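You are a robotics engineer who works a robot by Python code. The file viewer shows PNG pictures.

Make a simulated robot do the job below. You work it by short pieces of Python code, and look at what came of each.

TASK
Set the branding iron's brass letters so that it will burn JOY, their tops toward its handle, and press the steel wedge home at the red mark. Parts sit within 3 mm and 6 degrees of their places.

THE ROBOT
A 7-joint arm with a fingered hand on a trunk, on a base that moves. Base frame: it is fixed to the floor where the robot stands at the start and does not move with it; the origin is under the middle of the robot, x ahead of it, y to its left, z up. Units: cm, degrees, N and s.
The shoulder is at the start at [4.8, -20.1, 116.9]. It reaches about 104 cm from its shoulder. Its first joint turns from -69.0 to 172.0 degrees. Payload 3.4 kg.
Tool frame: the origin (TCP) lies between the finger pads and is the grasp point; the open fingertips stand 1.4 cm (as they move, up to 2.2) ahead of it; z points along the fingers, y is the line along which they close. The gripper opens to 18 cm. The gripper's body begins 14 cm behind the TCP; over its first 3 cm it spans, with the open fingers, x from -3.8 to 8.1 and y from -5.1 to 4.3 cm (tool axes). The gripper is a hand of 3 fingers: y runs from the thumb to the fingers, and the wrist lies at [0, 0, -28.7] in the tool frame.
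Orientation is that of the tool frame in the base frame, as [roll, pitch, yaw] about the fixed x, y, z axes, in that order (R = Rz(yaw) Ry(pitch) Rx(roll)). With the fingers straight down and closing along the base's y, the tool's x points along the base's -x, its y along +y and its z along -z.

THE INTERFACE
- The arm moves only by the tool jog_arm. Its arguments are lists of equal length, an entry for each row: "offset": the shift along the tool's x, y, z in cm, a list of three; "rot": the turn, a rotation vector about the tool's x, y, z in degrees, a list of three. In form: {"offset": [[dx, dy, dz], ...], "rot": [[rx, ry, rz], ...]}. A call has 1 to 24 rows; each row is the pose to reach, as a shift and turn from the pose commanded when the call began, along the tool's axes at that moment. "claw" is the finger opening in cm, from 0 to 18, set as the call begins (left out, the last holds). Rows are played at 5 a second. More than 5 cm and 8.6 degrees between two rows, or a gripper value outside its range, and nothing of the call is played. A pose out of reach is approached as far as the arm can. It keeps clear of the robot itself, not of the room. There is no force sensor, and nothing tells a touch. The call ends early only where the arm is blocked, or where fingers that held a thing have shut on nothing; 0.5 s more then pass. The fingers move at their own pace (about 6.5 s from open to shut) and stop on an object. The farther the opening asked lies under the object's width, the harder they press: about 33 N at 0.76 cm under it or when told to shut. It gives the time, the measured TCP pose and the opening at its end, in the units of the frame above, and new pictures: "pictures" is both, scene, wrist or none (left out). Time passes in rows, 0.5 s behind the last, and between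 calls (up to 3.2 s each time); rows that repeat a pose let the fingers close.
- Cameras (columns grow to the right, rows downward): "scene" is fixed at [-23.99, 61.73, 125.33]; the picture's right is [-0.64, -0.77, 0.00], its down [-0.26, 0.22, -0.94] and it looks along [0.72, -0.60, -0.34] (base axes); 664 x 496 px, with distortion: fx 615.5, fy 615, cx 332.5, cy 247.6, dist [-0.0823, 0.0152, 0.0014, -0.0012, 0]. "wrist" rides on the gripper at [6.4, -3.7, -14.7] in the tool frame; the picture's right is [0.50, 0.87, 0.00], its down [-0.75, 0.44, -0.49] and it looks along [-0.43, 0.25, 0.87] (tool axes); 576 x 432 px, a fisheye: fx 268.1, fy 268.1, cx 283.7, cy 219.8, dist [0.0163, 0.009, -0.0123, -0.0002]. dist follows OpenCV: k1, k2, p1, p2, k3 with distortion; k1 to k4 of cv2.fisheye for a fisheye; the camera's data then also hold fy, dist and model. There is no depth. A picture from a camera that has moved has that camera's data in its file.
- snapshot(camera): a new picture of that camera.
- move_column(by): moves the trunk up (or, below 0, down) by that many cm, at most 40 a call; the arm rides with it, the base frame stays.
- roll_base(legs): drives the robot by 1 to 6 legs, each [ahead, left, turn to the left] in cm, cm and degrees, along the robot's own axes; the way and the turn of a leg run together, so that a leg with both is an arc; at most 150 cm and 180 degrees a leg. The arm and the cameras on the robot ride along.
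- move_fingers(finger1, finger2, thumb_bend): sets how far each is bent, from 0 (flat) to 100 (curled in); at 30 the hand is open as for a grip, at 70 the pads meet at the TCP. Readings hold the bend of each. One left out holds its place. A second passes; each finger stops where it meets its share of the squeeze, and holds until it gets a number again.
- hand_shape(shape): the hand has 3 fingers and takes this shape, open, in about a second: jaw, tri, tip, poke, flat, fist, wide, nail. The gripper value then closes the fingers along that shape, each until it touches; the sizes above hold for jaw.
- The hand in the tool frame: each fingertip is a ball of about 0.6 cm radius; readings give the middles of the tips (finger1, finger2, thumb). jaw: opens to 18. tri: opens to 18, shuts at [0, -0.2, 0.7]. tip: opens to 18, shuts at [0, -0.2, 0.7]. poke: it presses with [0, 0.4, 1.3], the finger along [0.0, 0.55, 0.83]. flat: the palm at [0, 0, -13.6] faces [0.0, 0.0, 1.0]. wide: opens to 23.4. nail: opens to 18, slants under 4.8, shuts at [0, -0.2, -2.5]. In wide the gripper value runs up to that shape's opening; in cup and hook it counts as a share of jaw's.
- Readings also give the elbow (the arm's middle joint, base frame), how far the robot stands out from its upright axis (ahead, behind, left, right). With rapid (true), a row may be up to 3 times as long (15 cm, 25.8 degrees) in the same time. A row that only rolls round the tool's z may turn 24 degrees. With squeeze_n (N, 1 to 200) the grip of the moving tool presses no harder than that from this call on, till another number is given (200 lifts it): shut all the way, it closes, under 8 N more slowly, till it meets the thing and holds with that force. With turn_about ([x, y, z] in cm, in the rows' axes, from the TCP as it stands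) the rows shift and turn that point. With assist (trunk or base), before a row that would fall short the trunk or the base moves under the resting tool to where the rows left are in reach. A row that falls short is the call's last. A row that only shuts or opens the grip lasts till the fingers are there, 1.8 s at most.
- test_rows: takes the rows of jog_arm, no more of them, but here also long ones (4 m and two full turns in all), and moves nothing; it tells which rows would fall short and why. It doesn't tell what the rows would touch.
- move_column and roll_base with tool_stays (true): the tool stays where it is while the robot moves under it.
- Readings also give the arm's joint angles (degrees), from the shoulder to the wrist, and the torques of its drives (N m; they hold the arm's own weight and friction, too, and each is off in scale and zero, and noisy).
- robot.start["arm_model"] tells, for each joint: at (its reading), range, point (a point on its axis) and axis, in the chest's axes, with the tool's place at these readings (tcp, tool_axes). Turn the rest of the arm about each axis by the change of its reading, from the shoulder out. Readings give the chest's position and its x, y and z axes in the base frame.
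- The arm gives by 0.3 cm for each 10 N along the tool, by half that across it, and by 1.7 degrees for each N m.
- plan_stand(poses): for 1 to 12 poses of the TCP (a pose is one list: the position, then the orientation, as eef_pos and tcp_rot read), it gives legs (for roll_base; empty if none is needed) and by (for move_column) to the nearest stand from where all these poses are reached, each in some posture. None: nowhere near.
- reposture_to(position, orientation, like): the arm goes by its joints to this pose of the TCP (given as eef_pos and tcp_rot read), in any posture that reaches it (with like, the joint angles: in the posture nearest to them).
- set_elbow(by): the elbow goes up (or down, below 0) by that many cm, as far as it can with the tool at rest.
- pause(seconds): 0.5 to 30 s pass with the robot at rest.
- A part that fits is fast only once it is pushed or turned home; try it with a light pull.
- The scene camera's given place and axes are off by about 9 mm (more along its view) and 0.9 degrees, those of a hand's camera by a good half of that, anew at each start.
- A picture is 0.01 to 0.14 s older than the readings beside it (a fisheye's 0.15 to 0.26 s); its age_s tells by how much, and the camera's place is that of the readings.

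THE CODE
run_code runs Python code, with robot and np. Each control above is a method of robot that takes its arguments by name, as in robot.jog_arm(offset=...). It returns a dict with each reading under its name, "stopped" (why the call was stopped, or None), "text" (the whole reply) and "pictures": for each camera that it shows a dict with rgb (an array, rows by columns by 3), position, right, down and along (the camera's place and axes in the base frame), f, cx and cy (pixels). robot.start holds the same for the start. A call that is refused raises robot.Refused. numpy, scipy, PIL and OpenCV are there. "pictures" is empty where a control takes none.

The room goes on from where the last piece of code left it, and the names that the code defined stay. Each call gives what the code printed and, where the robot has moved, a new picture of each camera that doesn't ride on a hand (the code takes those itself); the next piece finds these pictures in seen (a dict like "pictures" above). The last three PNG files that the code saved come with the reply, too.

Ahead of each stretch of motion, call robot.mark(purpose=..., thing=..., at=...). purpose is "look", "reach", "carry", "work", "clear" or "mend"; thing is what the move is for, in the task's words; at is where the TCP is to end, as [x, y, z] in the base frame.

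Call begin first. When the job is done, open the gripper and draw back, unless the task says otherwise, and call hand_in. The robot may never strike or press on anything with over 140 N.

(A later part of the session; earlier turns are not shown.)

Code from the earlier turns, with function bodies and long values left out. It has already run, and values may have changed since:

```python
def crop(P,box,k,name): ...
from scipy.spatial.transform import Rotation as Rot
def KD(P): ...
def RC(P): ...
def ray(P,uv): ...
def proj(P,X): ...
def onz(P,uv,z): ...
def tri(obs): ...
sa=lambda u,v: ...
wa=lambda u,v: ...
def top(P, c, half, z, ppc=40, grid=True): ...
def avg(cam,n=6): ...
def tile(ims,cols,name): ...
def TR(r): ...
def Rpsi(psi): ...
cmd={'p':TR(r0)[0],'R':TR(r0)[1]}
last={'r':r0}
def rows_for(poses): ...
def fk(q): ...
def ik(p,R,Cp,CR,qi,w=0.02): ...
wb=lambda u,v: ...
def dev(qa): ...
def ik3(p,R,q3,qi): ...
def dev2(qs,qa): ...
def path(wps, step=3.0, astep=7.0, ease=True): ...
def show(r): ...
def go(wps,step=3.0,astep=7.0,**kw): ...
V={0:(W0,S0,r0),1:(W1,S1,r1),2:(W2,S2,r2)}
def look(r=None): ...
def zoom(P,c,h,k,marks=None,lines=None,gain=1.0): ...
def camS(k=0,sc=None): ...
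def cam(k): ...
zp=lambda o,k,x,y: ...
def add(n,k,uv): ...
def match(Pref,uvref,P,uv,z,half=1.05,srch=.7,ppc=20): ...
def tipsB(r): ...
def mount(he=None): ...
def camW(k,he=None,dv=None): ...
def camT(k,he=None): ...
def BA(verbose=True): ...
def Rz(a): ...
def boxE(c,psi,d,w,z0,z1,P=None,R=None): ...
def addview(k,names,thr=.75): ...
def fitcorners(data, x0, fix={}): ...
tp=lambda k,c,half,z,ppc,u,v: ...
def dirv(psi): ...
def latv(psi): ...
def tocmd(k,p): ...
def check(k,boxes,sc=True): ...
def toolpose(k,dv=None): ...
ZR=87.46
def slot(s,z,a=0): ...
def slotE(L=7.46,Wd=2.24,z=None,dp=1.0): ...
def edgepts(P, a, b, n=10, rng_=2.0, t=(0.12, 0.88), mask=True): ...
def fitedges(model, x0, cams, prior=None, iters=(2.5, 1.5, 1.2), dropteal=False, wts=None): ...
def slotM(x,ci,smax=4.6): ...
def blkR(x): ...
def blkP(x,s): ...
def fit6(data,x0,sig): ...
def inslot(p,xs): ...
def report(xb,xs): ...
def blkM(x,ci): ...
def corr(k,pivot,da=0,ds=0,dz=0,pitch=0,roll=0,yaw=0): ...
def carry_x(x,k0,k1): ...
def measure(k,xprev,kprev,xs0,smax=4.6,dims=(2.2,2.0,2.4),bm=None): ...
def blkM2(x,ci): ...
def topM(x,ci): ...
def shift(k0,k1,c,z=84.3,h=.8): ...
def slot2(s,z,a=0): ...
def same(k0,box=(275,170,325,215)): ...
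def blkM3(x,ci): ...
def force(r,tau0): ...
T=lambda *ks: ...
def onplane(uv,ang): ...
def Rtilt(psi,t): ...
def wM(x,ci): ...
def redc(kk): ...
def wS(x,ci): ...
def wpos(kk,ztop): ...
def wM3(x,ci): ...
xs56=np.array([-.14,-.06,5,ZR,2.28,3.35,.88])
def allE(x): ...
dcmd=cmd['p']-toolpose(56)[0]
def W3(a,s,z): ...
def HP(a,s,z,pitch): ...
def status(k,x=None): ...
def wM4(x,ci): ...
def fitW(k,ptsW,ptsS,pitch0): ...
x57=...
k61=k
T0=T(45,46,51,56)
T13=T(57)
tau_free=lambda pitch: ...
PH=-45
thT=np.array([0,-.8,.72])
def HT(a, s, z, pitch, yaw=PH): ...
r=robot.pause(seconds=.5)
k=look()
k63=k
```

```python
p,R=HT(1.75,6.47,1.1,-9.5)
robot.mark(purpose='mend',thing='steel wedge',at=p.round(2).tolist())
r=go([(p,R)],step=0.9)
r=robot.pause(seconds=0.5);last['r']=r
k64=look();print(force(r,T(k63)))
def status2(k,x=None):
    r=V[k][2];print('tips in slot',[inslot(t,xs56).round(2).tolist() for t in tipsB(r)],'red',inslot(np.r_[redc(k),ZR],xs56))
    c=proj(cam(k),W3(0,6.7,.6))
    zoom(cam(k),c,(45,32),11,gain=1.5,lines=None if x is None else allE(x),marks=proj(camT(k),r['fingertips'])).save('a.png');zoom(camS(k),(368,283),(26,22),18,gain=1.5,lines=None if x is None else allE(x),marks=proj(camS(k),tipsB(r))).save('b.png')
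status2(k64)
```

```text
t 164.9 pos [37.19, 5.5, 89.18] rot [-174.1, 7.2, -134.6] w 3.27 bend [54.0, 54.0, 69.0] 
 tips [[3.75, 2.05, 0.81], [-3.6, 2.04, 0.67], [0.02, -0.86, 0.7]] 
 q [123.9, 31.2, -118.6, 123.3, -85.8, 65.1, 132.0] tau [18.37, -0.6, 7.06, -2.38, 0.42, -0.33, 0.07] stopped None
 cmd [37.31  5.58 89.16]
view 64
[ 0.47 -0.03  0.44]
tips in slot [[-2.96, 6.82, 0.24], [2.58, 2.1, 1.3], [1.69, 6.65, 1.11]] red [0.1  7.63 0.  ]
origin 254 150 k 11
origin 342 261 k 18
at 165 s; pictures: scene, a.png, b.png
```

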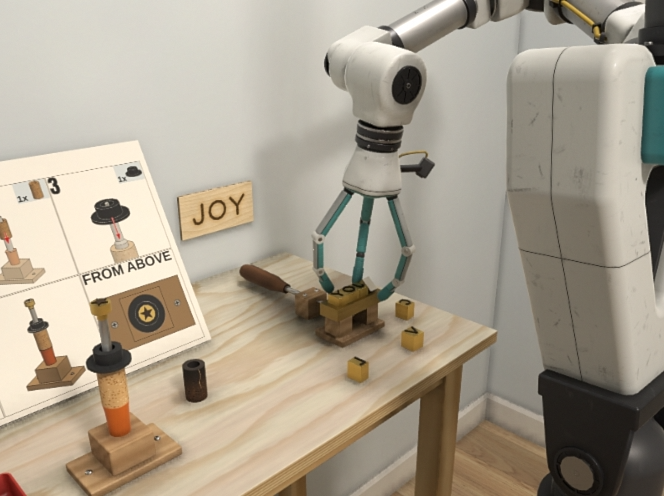

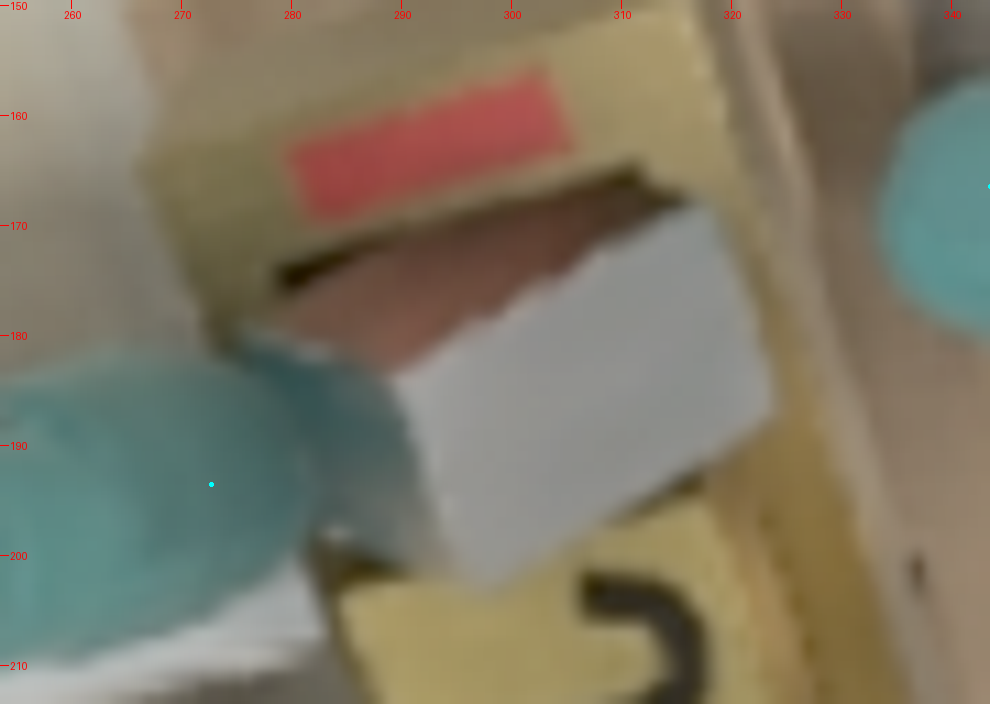

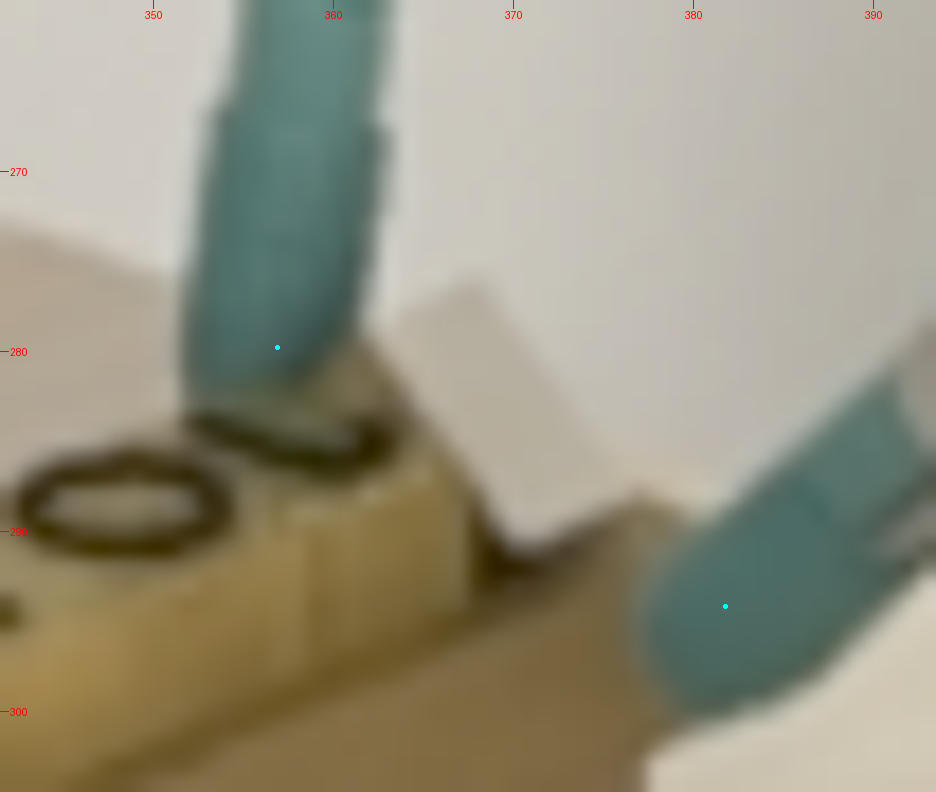

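```python
p,R=HT(1.75,6.35,1.1,-8.7)
r=go([(p,R)],step=0.9,squeeze_n=3)
r=robot.move_fingers(finger1=57.5);last['r']=r;show(r)
r=robot.pause(seconds=0.5);last['r']=r;show(r)
k65=look();print(force(r,T(k63,k64)))
status2(k65)
```

```text
t 166.0 pos [37.48, 5.58, 89.12] rot [-174.2, 6.7, -134.7] w 3.23 bend [54.0, 54.0, 69.0] 
 tips [[3.75, 2.05, 0.81], [-3.6, 2.04, 0.67], [0.02, -0.86, 0.7]] 
 q [123.7, 30.7, -118.5, 122.6, -85.2, 65.5, 131.7] tau [18.6, -0.26, 7.62, -2.77, 0.53, -0.15, 0.0] stopped None
 cmd [37.3   5.7  89.17]
t 166.8 pos [37.46, 5.57, 89.12] rot [-174.2, 6.7, -134.6] w 2.65 bend [57.0, 54.0, 69.0] 
 tips [[3.17, 1.81, 0.83], [-3.6, 2.04, 0.67], [-0.05, -0.83, 0.72]] 
 q [123.7, 30.7, -118.5, 122.6, -85.2, 65.5, 131.6] tau [19.3, 0.29, 7.33, -2.49, 0.48, -0.25, 0.04] stopped None
t 167.3 pos [37.46, 5.57, 89.13] rot [-174.2, 6.8, -134.6] w 2.65 bend [57.0, 54.0, 69.0] 
 tips [[3.17, 1.81, 0.83], [-3.6, 2.04, 0.67], [-0.05, -0.83, 0.72]] 
 q [123.7, 30.7, -118.5, 122.6, -85.2, 65.5, 131.7] tau [18.97, 0.2, 7.33, -2.62, 0.46, -0.25, 0.05] stopped None
view 65
[-0.23  0.08  0.21]
tips in slot [[-2.12, 6.59, 0.29], [2.83, 2.06, 1.23], [1.98, 6.54, 1.05]] red [0.31 7.67 0.  ]
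origin 257 149 k 11
origin 342 261 k 18
at 167 s; pictures: scene, a.png, b.png
```

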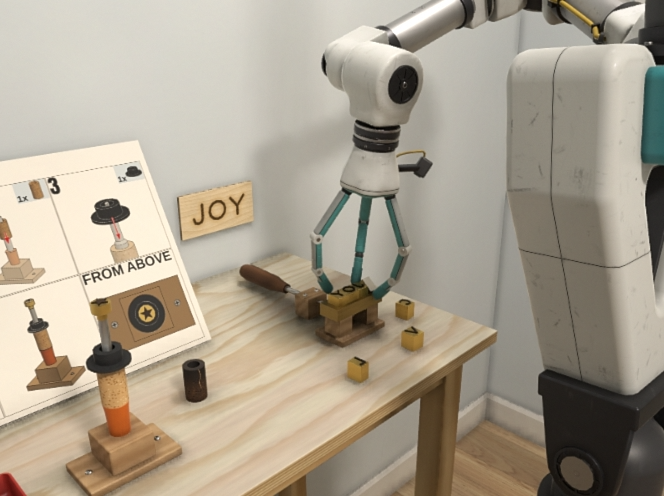

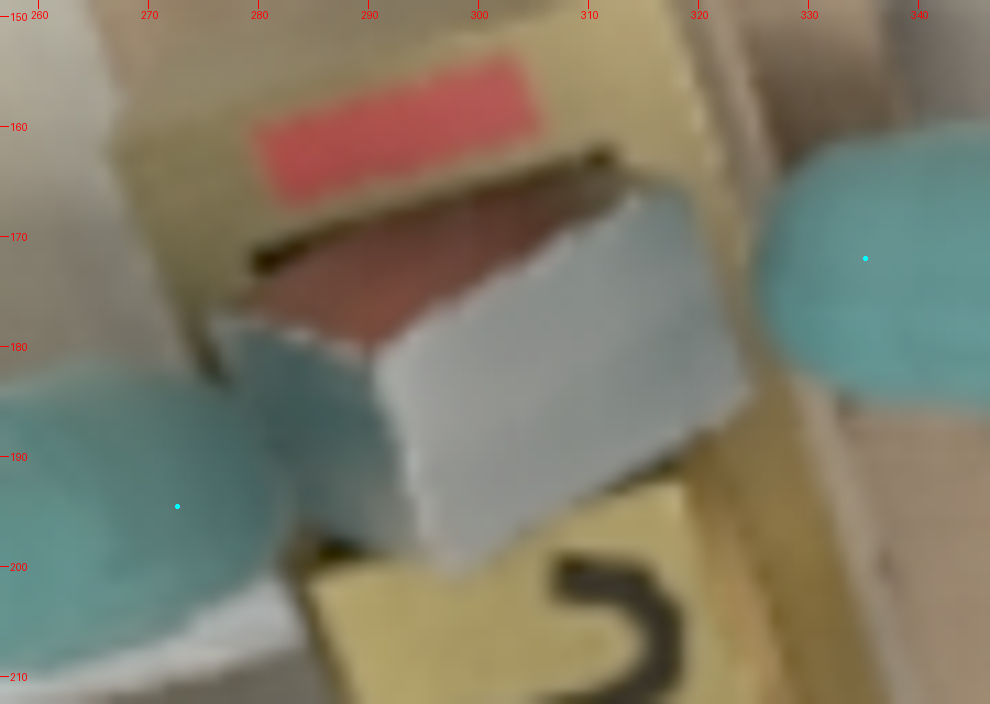

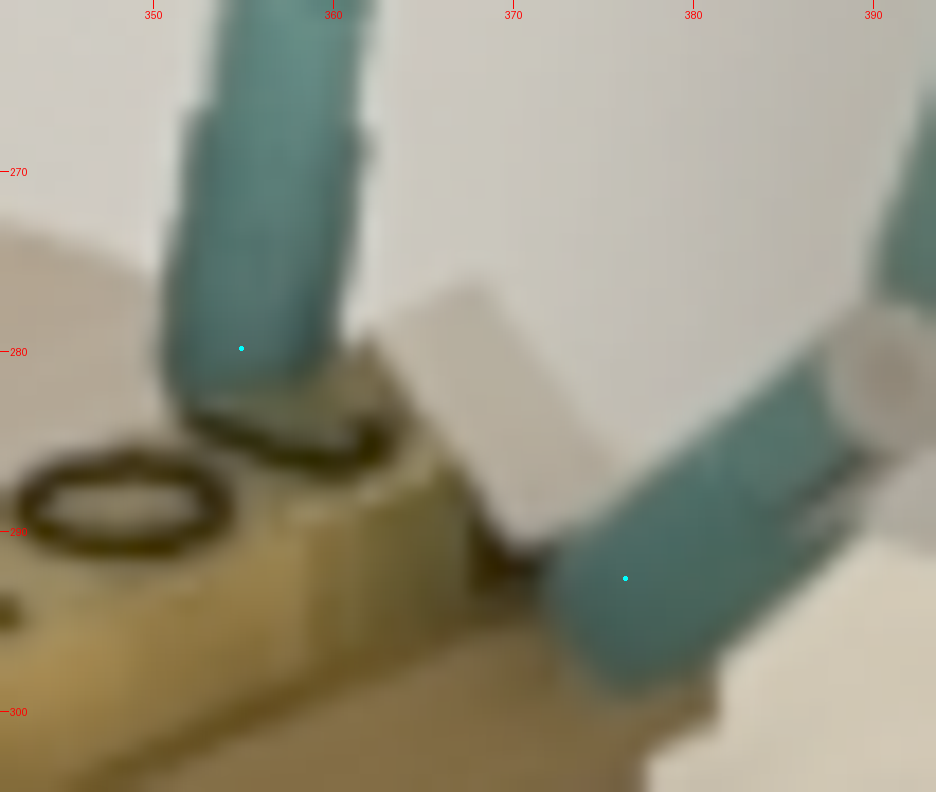

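```python
r=robot.move_fingers(finger1=59.5);last['r']=r;show(r)
k66=look();print(force(r,T(k63,k64,k65)))
status2(k66)
```

```text
t 168.3 pos [37.38, 5.62, 89.11] rot [-174.2, 6.7, -134.6] w 2.36 bend [58.0, 54.0, 69.0] 
 tips [[2.89, 1.72, 0.72], [-3.6, 2.04, 0.67], [-0.06, -0.97, 0.64]] 
 q [123.7, 30.7, -118.5, 122.6, -85.1, 65.5, 131.6] tau [19.2, 0.12, 7.44, -3.47, 0.13, -0.36, 0.01] stopped None
view 66
[-1.53 -0.27  0.37]
tips in slot [[-1.94, 6.42, 0.43], [2.75, 2.0, 1.2], [1.98, 6.58, 1.12]] red [0.26 7.65 0.  ]
origin 256 149 k 11
origin 342 261 k 18
at 168 s; pictures: scene, a.png, b.png
```

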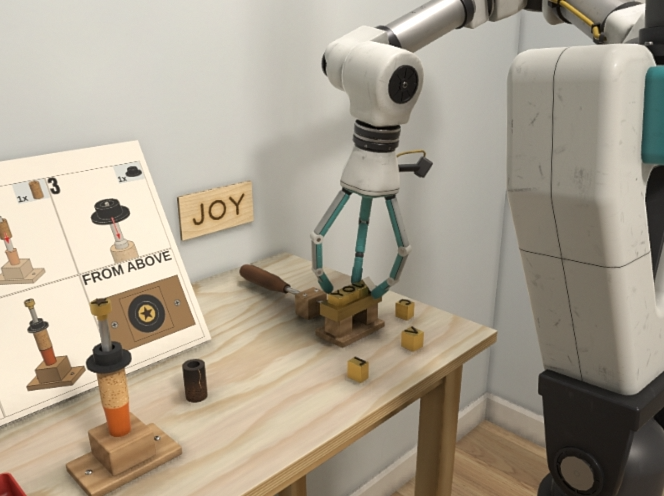

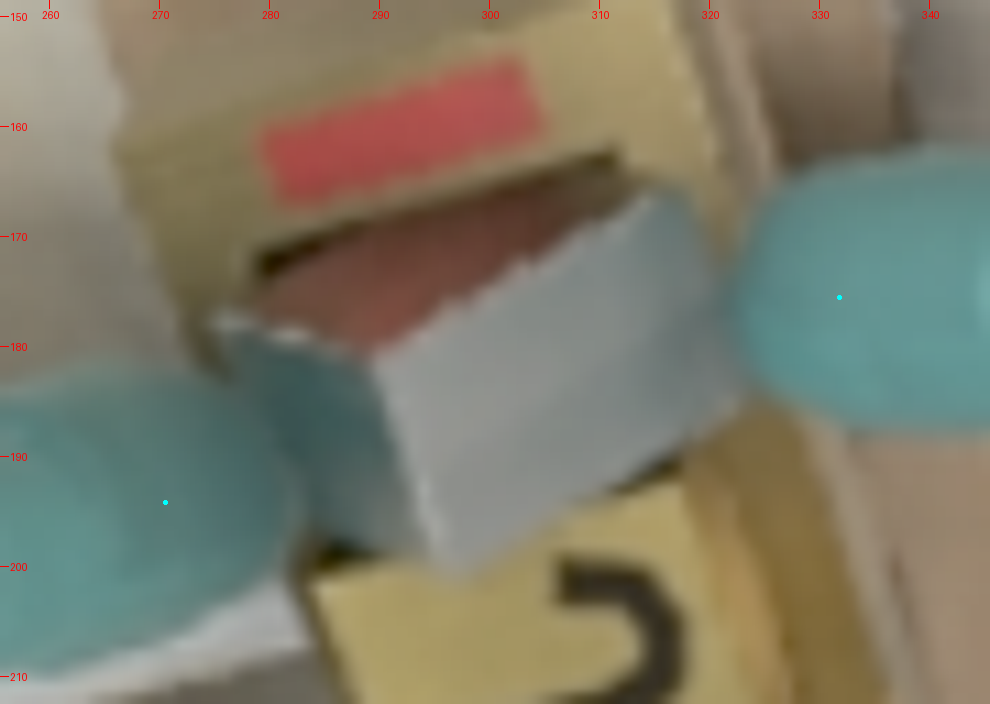

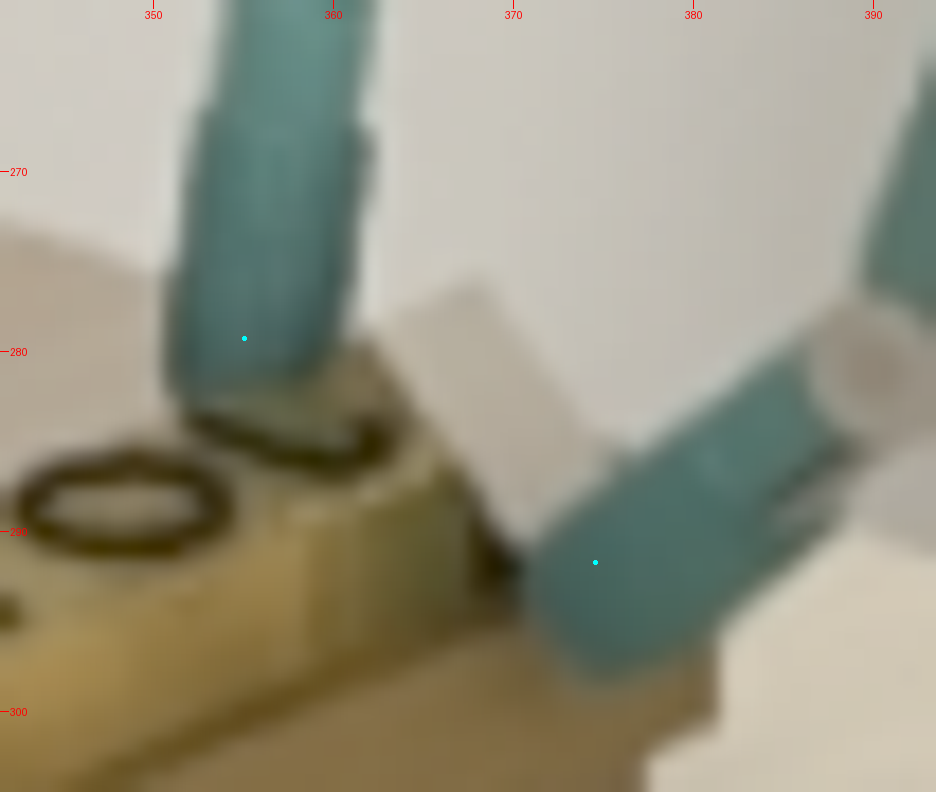

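```python
p,R=HT(1.72,6.4,1.08,-3.5)
r=go([(p,R)],step=0.9,astep=1.5)
r=robot.pause(seconds=0.5);last['r']=r
k67=look();print(force(r,T(k63,k64,k65)))
status2(k67)
```

```text
t 169.5 pos [37.43, 5.67, 89.13] rot [-177.9, 2.6, -134.8] w 2.24 bend [58.0, 54.0, 69.0] 
 tips [[2.82, 1.68, 0.81], [-3.6, 2.04, 0.67], [-0.06, -0.97, 0.64]] 
 q [121.7, 31.2, -117.9, 118.2, -79.2, 67.4, 124.8] tau [19.36, 0.34, 8.09, -2.71, 0.55, -0.18, 0.02] stopped None
 cmd [37.34  5.66 89.2 ]
view 67
[-0.43  0.21 -1.54]
tips in slot [[-1.9, 6.32, 0.85], [2.69, 1.87, 1.14], [1.8, 6.44, 0.98]] red [0.19 7.68 0.  ]
origin 253 146 k 11
origin 342 261 k 18
at 170 s; pictures: scene, a.png, b.png
```

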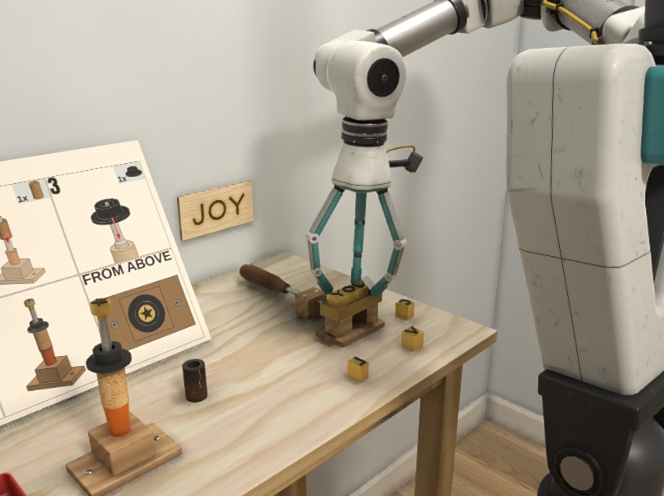

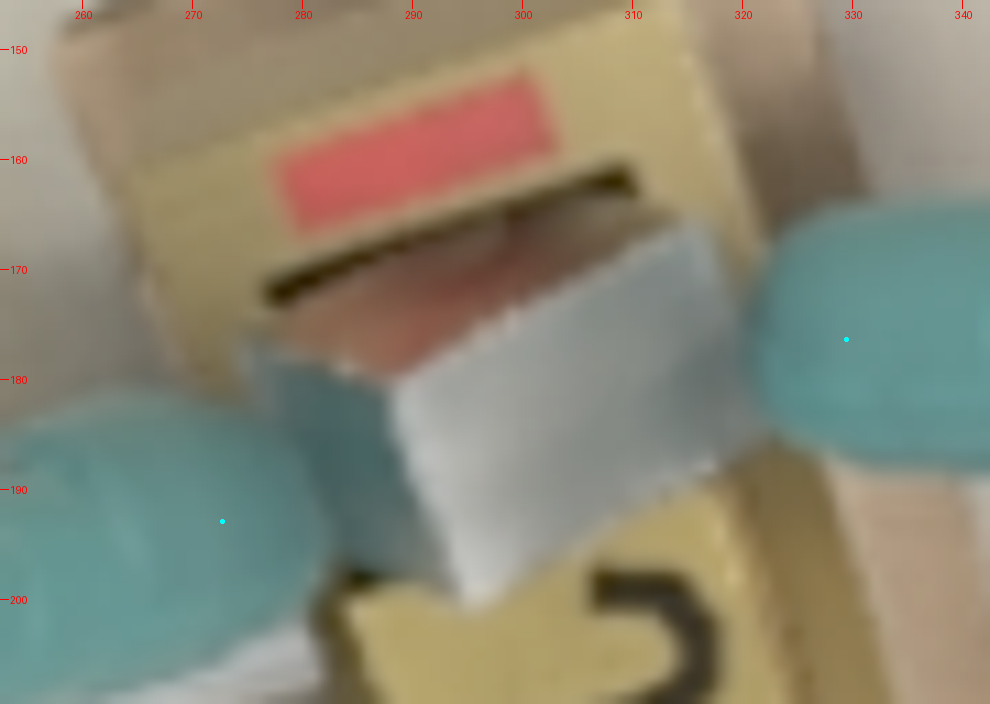

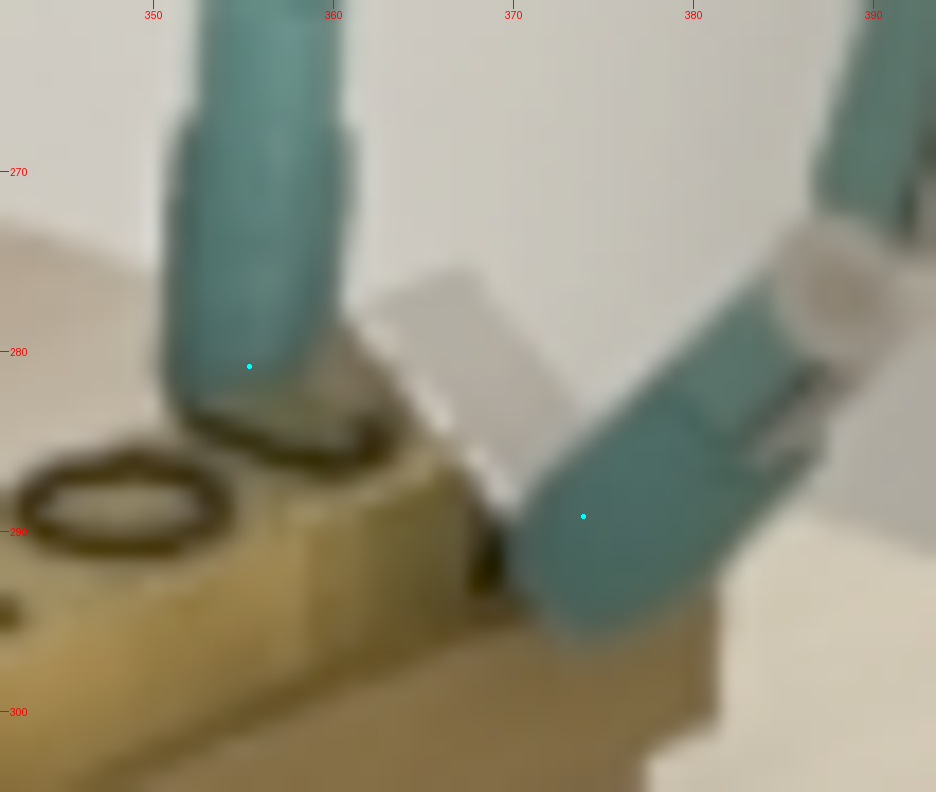

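```python
def fitW2(k,oW,ptsW,ptsS,pitch0):
    dd=[(cam(k),s,zp(oW,11,*xy),sg) for s,xy,sg in ptsW]
    # correct wrist by red mark offset
    off=np.r_[redc(k),ZR]-W3(0.05,7.84,0);Q=dict(cam(k));Q['position']=Q['position']-off
    dd=[(Q,)+d[1:] for d in dd]+[(camS(k),s,zp((342,261),18,*xy),sg) for s,xy,sg in ptsS]
    xb,sd,e=fit6(dd,[36.6,4.7,87.3,7,pitch0,0,2.2,1.45,1.75],[1,1,.3,2.5,30,3,.02,.02,.04]);print(xb,sd[:6],e)
    print([(s,inslot(blkP(xb,s),xs56).round(2).tolist()) for s in [(1,0,1),(-1,0,1),(1,0,-.23),(-1,0,-.23)]])
    print('tips',[inslot(t-off,xs56).round(2).tolist() for t in tipsB(V[k][2])]);return xb
x65=fitW2(k65,(257,149),[((1,-1,1),(372,358),.4),((-1,-1,1),(680,178),.4),((1,1,1),(447,584),.4),((-1,1,1),(755,398),.4),((1,-1,0),(210,315),.6)],[((1,-1,1),(478,278),.5),((1,1,1),(365,322),.5),((-1,1,1),(515,555),.5)],-35)
x67=fitW2(k67,(253,146),[((1,-1,1),(388,385),.4),((-1,-1,1),(697,222),.4),((1,1,1),(467,612),.4),((1,-1,0),(240,335),.6)],[((1,-1,1),(470,264),.5),((1,1,1),(345,310),.5)],-30)
```

```text
[ 36.67   4.56  87.26   4.27 -40.35  -0.22   2.2    1.43   1.74] [0.03 0.04 0.05 0.72 1.04 1.11] 2.2796031214486447
[((1, 0, 1), [0.14, 6.86, 1.84]), ((-1, 0, 1), [-1.54, 6.85, 0.41]), ((1, 0, -0.23), [1.53, 6.89, 0.21]), ((-1, 0, -0.23), [-0.15, 6.87, -1.22])]
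tips [[-2.38, 6.76, 0.29], [2.57, 2.22, 1.23], [1.72, 6.71, 1.05]]
[ 36.67   4.74  87.39   2.91 -34.71   1.06   2.18   1.43   1.73] [0.04 0.05 0.06 0.86 1.35 1.3 ] 1.63758206848316
[((1, 0, 1), [0.34, 6.73, 1.98]), ((-1, 0, 1), [-1.45, 6.64, 0.74]), ((1, 0, -0.23), [1.56, 6.74, 0.22]), ((-1, 0, -0.23), [-0.23, 6.65, -1.02])]
tips [[-2.04, 6.47, 0.85], [2.55, 2.03, 1.14], [1.66, 6.59, 0.98]]
at 170 s; pictures: none, as the robot has not moved
```

```python
o,q=rows_for(path([HT(1.6,6.45,0.9,25)],3,7));print(robot.test_rows(offset=o,rot=q)['text'])
p,R=HT(1.68,6.48,1.05,3.0)
r=go([(p,R)],step=0.9,astep=1.5)
r=robot.pause(seconds=0.5);last['r']=r
k68=look();print(force(r,T(k63,k64,k65)))
status2(k68)
```

```text
every row is in reach
fingertips at the last pose, as now bent (base frame): [[34.5, 4.8, 89.9], [38.3, 9.6, 88.0], [37.9, 4.9, 88.2]]
t 171.4 pos [37.42, 5.47, 89.15] rot [177.9, -2.4, -134.8] w 2.09 bend [59.0, 54.0, 69.0] 
 tips [[2.69, 1.57, 0.73], [-3.6, 2.04, 0.67], [-0.03, -0.83, 0.74]] 
 q [119.3, 31.1, -117.5, 112.9, -73.0, 70.7, 118.0] tau [20.24, -0.36, 8.15, -2.62, 0.62, -0.11, 0.02] stopped None
 cmd [37.39  5.58 89.23]
view 68
[-0.31  0.33 -2.19]
tips in slot [[-1.85, 6.57, 1.13], [2.66, 2.16, 0.93], [1.77, 6.66, 0.91]] red [0.29 7.74 0.  ]
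origin 254 149 k 11
origin 342 261 k 18
at 172 s; pictures: scene, a.png, b.png
```

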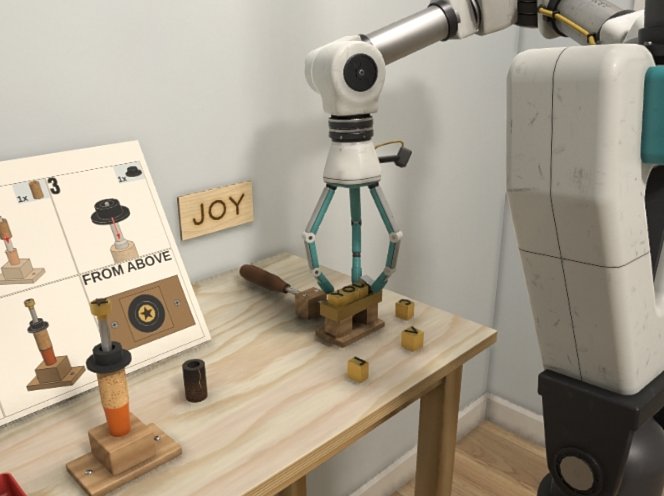

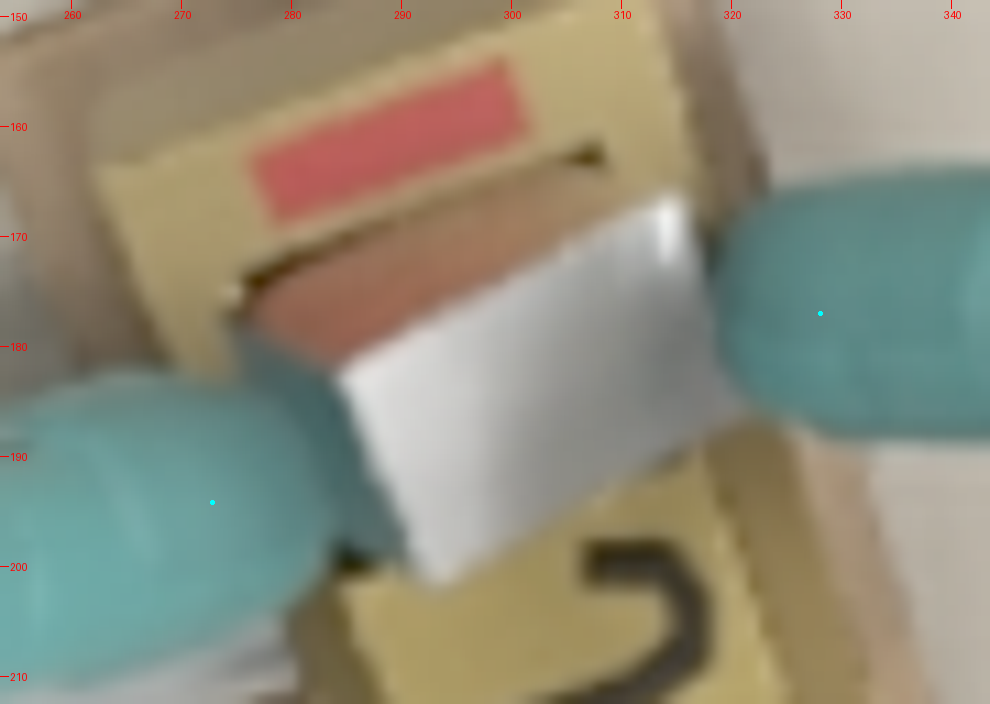

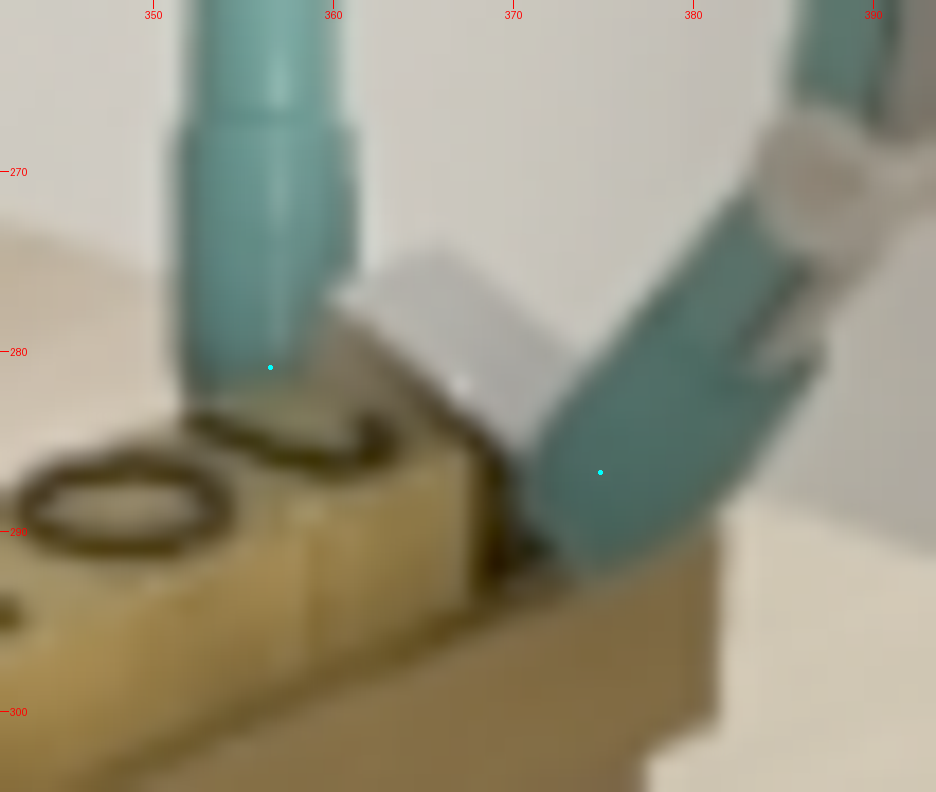

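```python
x68=fitW2(k68,(254,149),[((1,-1,1),(333,372),.4),((-1,-1,1),(680,187),.4),((1,1,1),(425,595),.4),((1,-1,0),(222,318),.8)],[((1,-1,1),(445,243),.5),((1,1,1),(328,292),.5),((-1,1,1),(520,465),.7)],-22)
```

```text
[ 36.37   4.51  87.45   5.7  -20.22   0.28   2.21   1.44   1.74] [0.04 0.05 0.06 0.77 1.44 1.49] 1.961413235571058
[((1, 0, 1), [0.55, 6.9, 2.01]), ((-1, 0, 1), [-1.52, 6.92, 1.24]), ((1, 0, -0.23), [1.29, 6.88, -0.01]), ((-1, 0, -0.23), [-0.78, 6.91, -0.77])]
tips [[-2.09, 6.67, 1.13], [2.42, 2.27, 0.93], [1.53, 6.76, 0.91]]
at 172 s; pictures: none, as the robot has not moved
```

```python
r=robot.move_fingers(finger1=60.6);last['r']=r;show(r)
k69=look();print(force(r,T(k68)))
status2(k69)
```

```text
t 173.3 pos [37.44, 5.45, 89.14] rot [178.0, -2.5, -134.9] w 2.01 bend [59.0, 54.0, 69.0] 
 tips [[2.65, 1.48, 0.67], [-3.6, 2.04, 0.67], [0.02, -0.9, 0.7]] 
 q [119.3, 31.1, -117.5, 112.8, -72.9, 70.7, 118.0] tau [20.5, 0.03, 8.11, -2.49, 0.58, -0.27, 0.05] stopped None
view 69
[ 0.05 -0.3  -0.17]
tips in slot [[-1.74, 6.63, 1.18], [2.67, 2.17, 0.93], [1.79, 6.75, 0.95]] red [0.29 7.71 0.  ]
origin 254 150 k 11
origin 342 261 k 18
at 173 s; pictures: scene, a.png, b.png
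```

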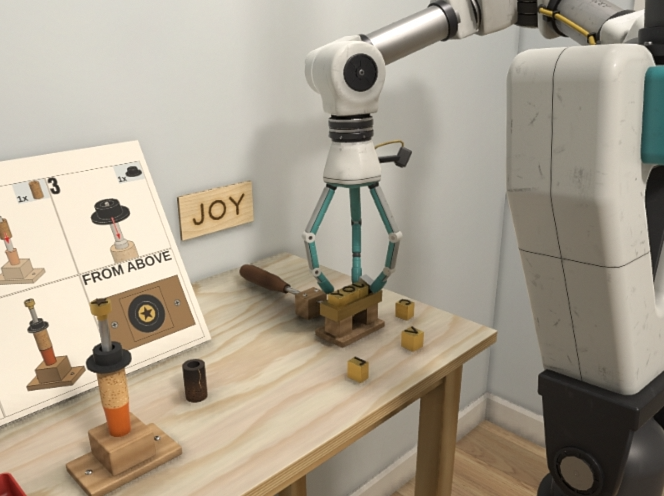

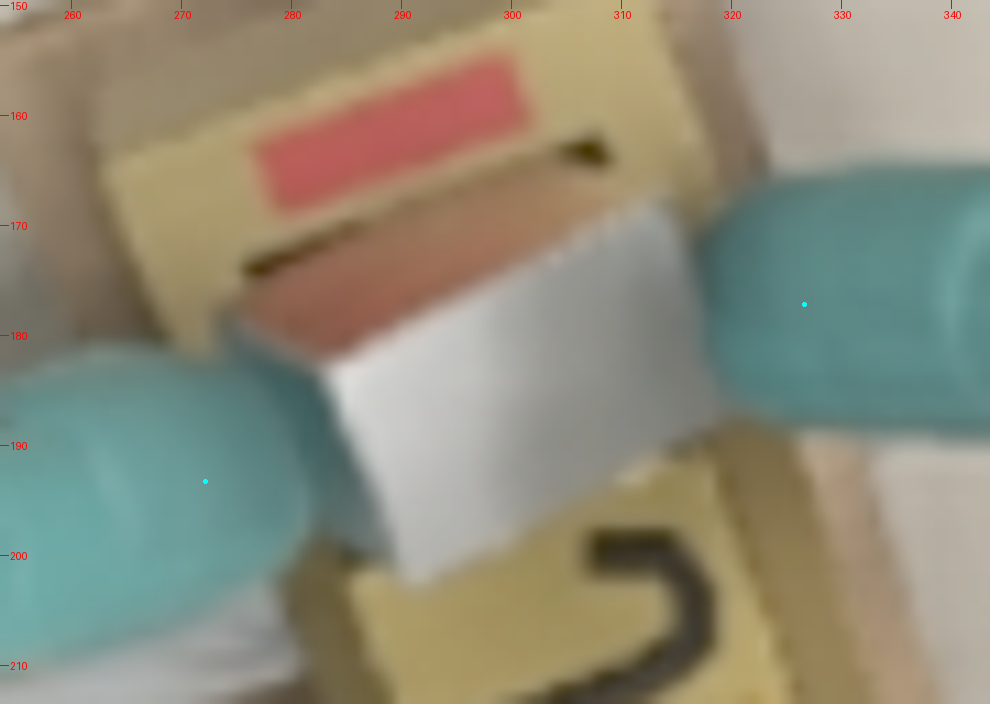

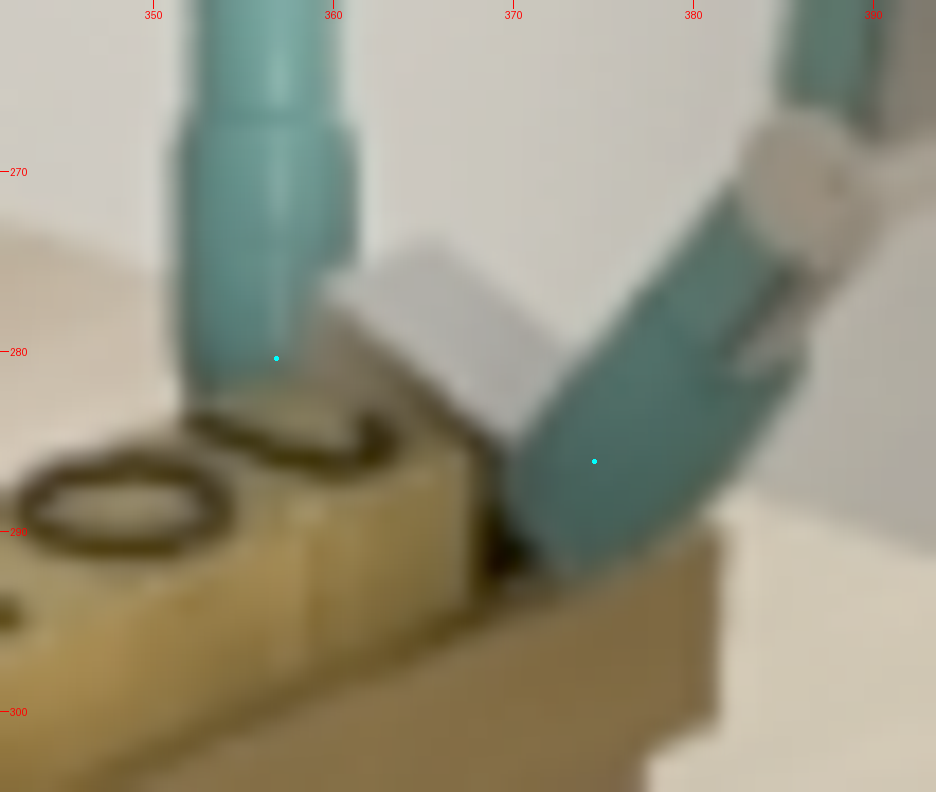

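```python
p,R=HT(1.64,6.42,1.08,10.0)
r=go([(p,R)],step=0.9,astep=1.5)
r=robot.pause(seconds=0.5);last['r']=r
k70=look();print(force(r,T(k68,k69)))
status2(k70)
```

```text
t 174.8 pos [37.43, 5.51, 89.31] rot [173.3, -7.9, -134.4] w 1.97 bend [59.0, 54.0, 69.0] 
 tips [[2.71, 1.51, 0.88], [-3.6, 2.04, 0.67], [-0.01, -0.88, 0.67]] 
 q [116.6, 30.2, -117.0, 106.8, -66.8, 74.7, 111.9] tau [22.23, 0.67, 8.68, -2.47, 0.83, -0.07, 0.0] stopped None
 cmd [37.44  5.64 89.32]
view 70
[-0.11  0.28 -1.96]
tips in slot [[-1.93, 6.47, 1.59], [2.52, 2.0, 0.99], [1.67, 6.54, 1.15]] red [0.11 7.71 0.  ]
origin 249 146 k 11
origin 342 261 k 18
at 175 s; pictures: scene, a.png, b.png
```

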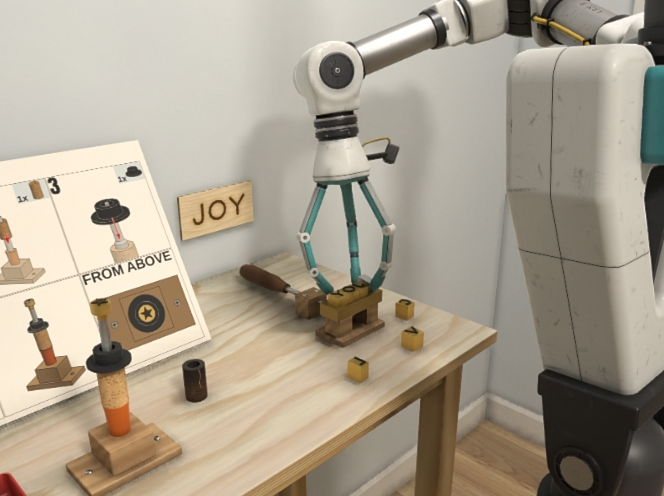

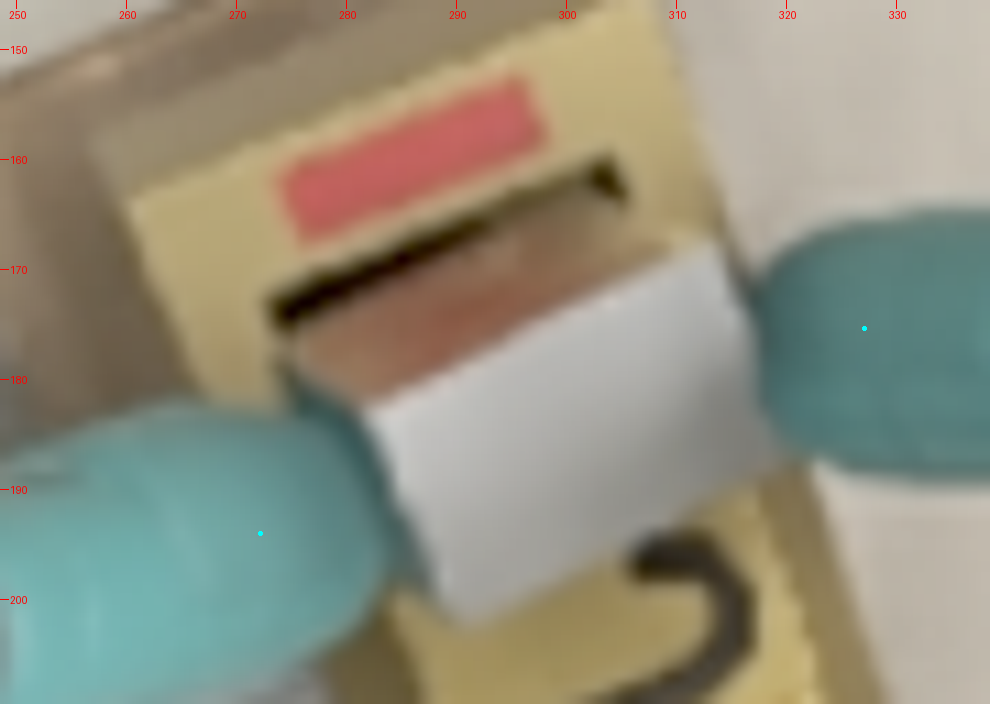

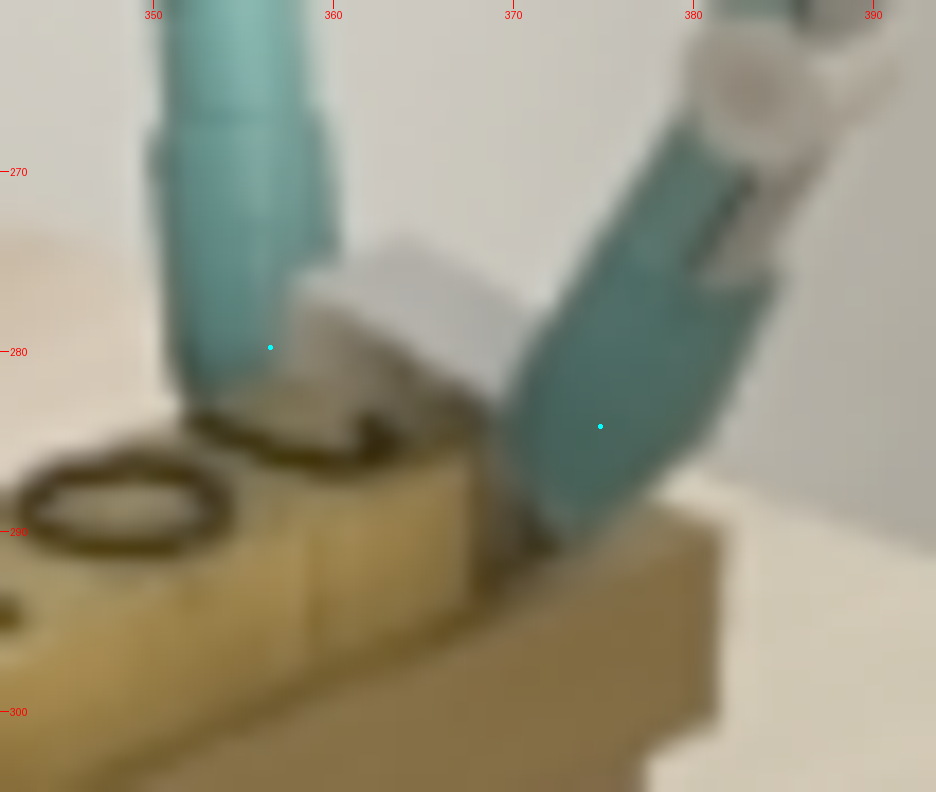

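```python
x70=fitW2(k70,(249,146),[((1,-1,1),(358,410),.4),((-1,-1,1),(718,238),.4),((1,1,1),(458,637),.4),((-1,1,1),(795,455),.8),((1,-1,0),(272,345),.8)],[((1,-1,1),(405,232),.5),((1,1,1),(285,283),.5),((-1,1,1),(497,408),.7)],-12)
print(V[k70][2]['text'])
```

```text
[36.29  4.69 87.64  5.9  -8.91  0.41  2.21  1.45  1.75] [0.04 0.05 0.06 0.71 1.42 1.46] 1.4393269300334168
[((1, 0, 1), [0.88, 6.71, 2.08]), ((-1, 0, 1), [-1.3, 6.74, 1.74]), ((1, 0, -0.23), [1.21, 6.69, -0.05]), ((-1, 0, -0.23), [-0.97, 6.72, -0.39])]
tips [[-1.99, 6.6, 1.59], [2.45, 2.13, 0.99], [1.61, 6.67, 1.15]]
t: 175.3
eef_pos: [37.38, 5.62, 89.37]
tcp_rot: [173.3, -7.9, -134.4]
grip_width: 1.95
shape: fingers
bend: [59.0, 54.0, 69.0]
fingertips: [[2.71, 1.51, 0.88], [-3.6, 2.04, 0.67], [-0.01, -0.88, 0.67]]
joint angles: [116.6, 30.2, -117.0, 106.8, -66.8, 74.8, 111.9]
joint torques: [22.03, 0.49, 8.39, -2.3, 0.68, -0.15, 0.06]
elbow: [33.35, -26.88, 128.06]
trunk travel left (down, up): [-27.6, 26.6]
robot x, y, heading: [-3.88, 10.22, 0.1]
stands out: [58.1, 28.4, 26.9, 45.2]
chest position: [-0.8, 9.94, 117.02]
chest axes: [[0.9953, -0.0014, -0.0971], [0.0018, 1.0, 0.0033], [0.097, -0.0034, 0.9953]]
at 175 s; pictures: none, as the robot has not moved
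```

```python
r=go([HT(1.59,6.42,1.06,13.0),HT(1.6,6.42,0.78,14.0)+(0.15,)],step=0.9,astep=1.5)
r=robot.pause(seconds=0.5);last['r']=r
k71=look();print(force(r,T(k70)))
status2(k71)
```

```text
t 176.5 pos [37.44, 5.55, 89.21] rot [170.8, -10.5, -134.1] w 2.06 bend [60.0, 54.0, 69.0] 
 tips [[2.55, 1.45, 0.68], [-3.6, 2.04, 0.67], [-0.01, -0.89, 0.64]] 
 q [115.0, 29.6, -116.9, 103.6, -64.1, 77.0, 108.9] tau [20.23, 0.0, 7.54, -1.99, 0.7, -0.18, 0.0] stopped None
 cmd [37.45  5.65 89.04]
view 71
[ 1.59 -1.05  3.27]
tips in slot [[-1.67, 6.52, 1.79], [2.54, 2.1, 0.77], [1.71, 6.66, 1.0]] red [0.02 7.96 0.  ]
origin 250 148 k 11
origin 342 261 k 18
at 177 s; pictures: scene, a.png, b.png
```

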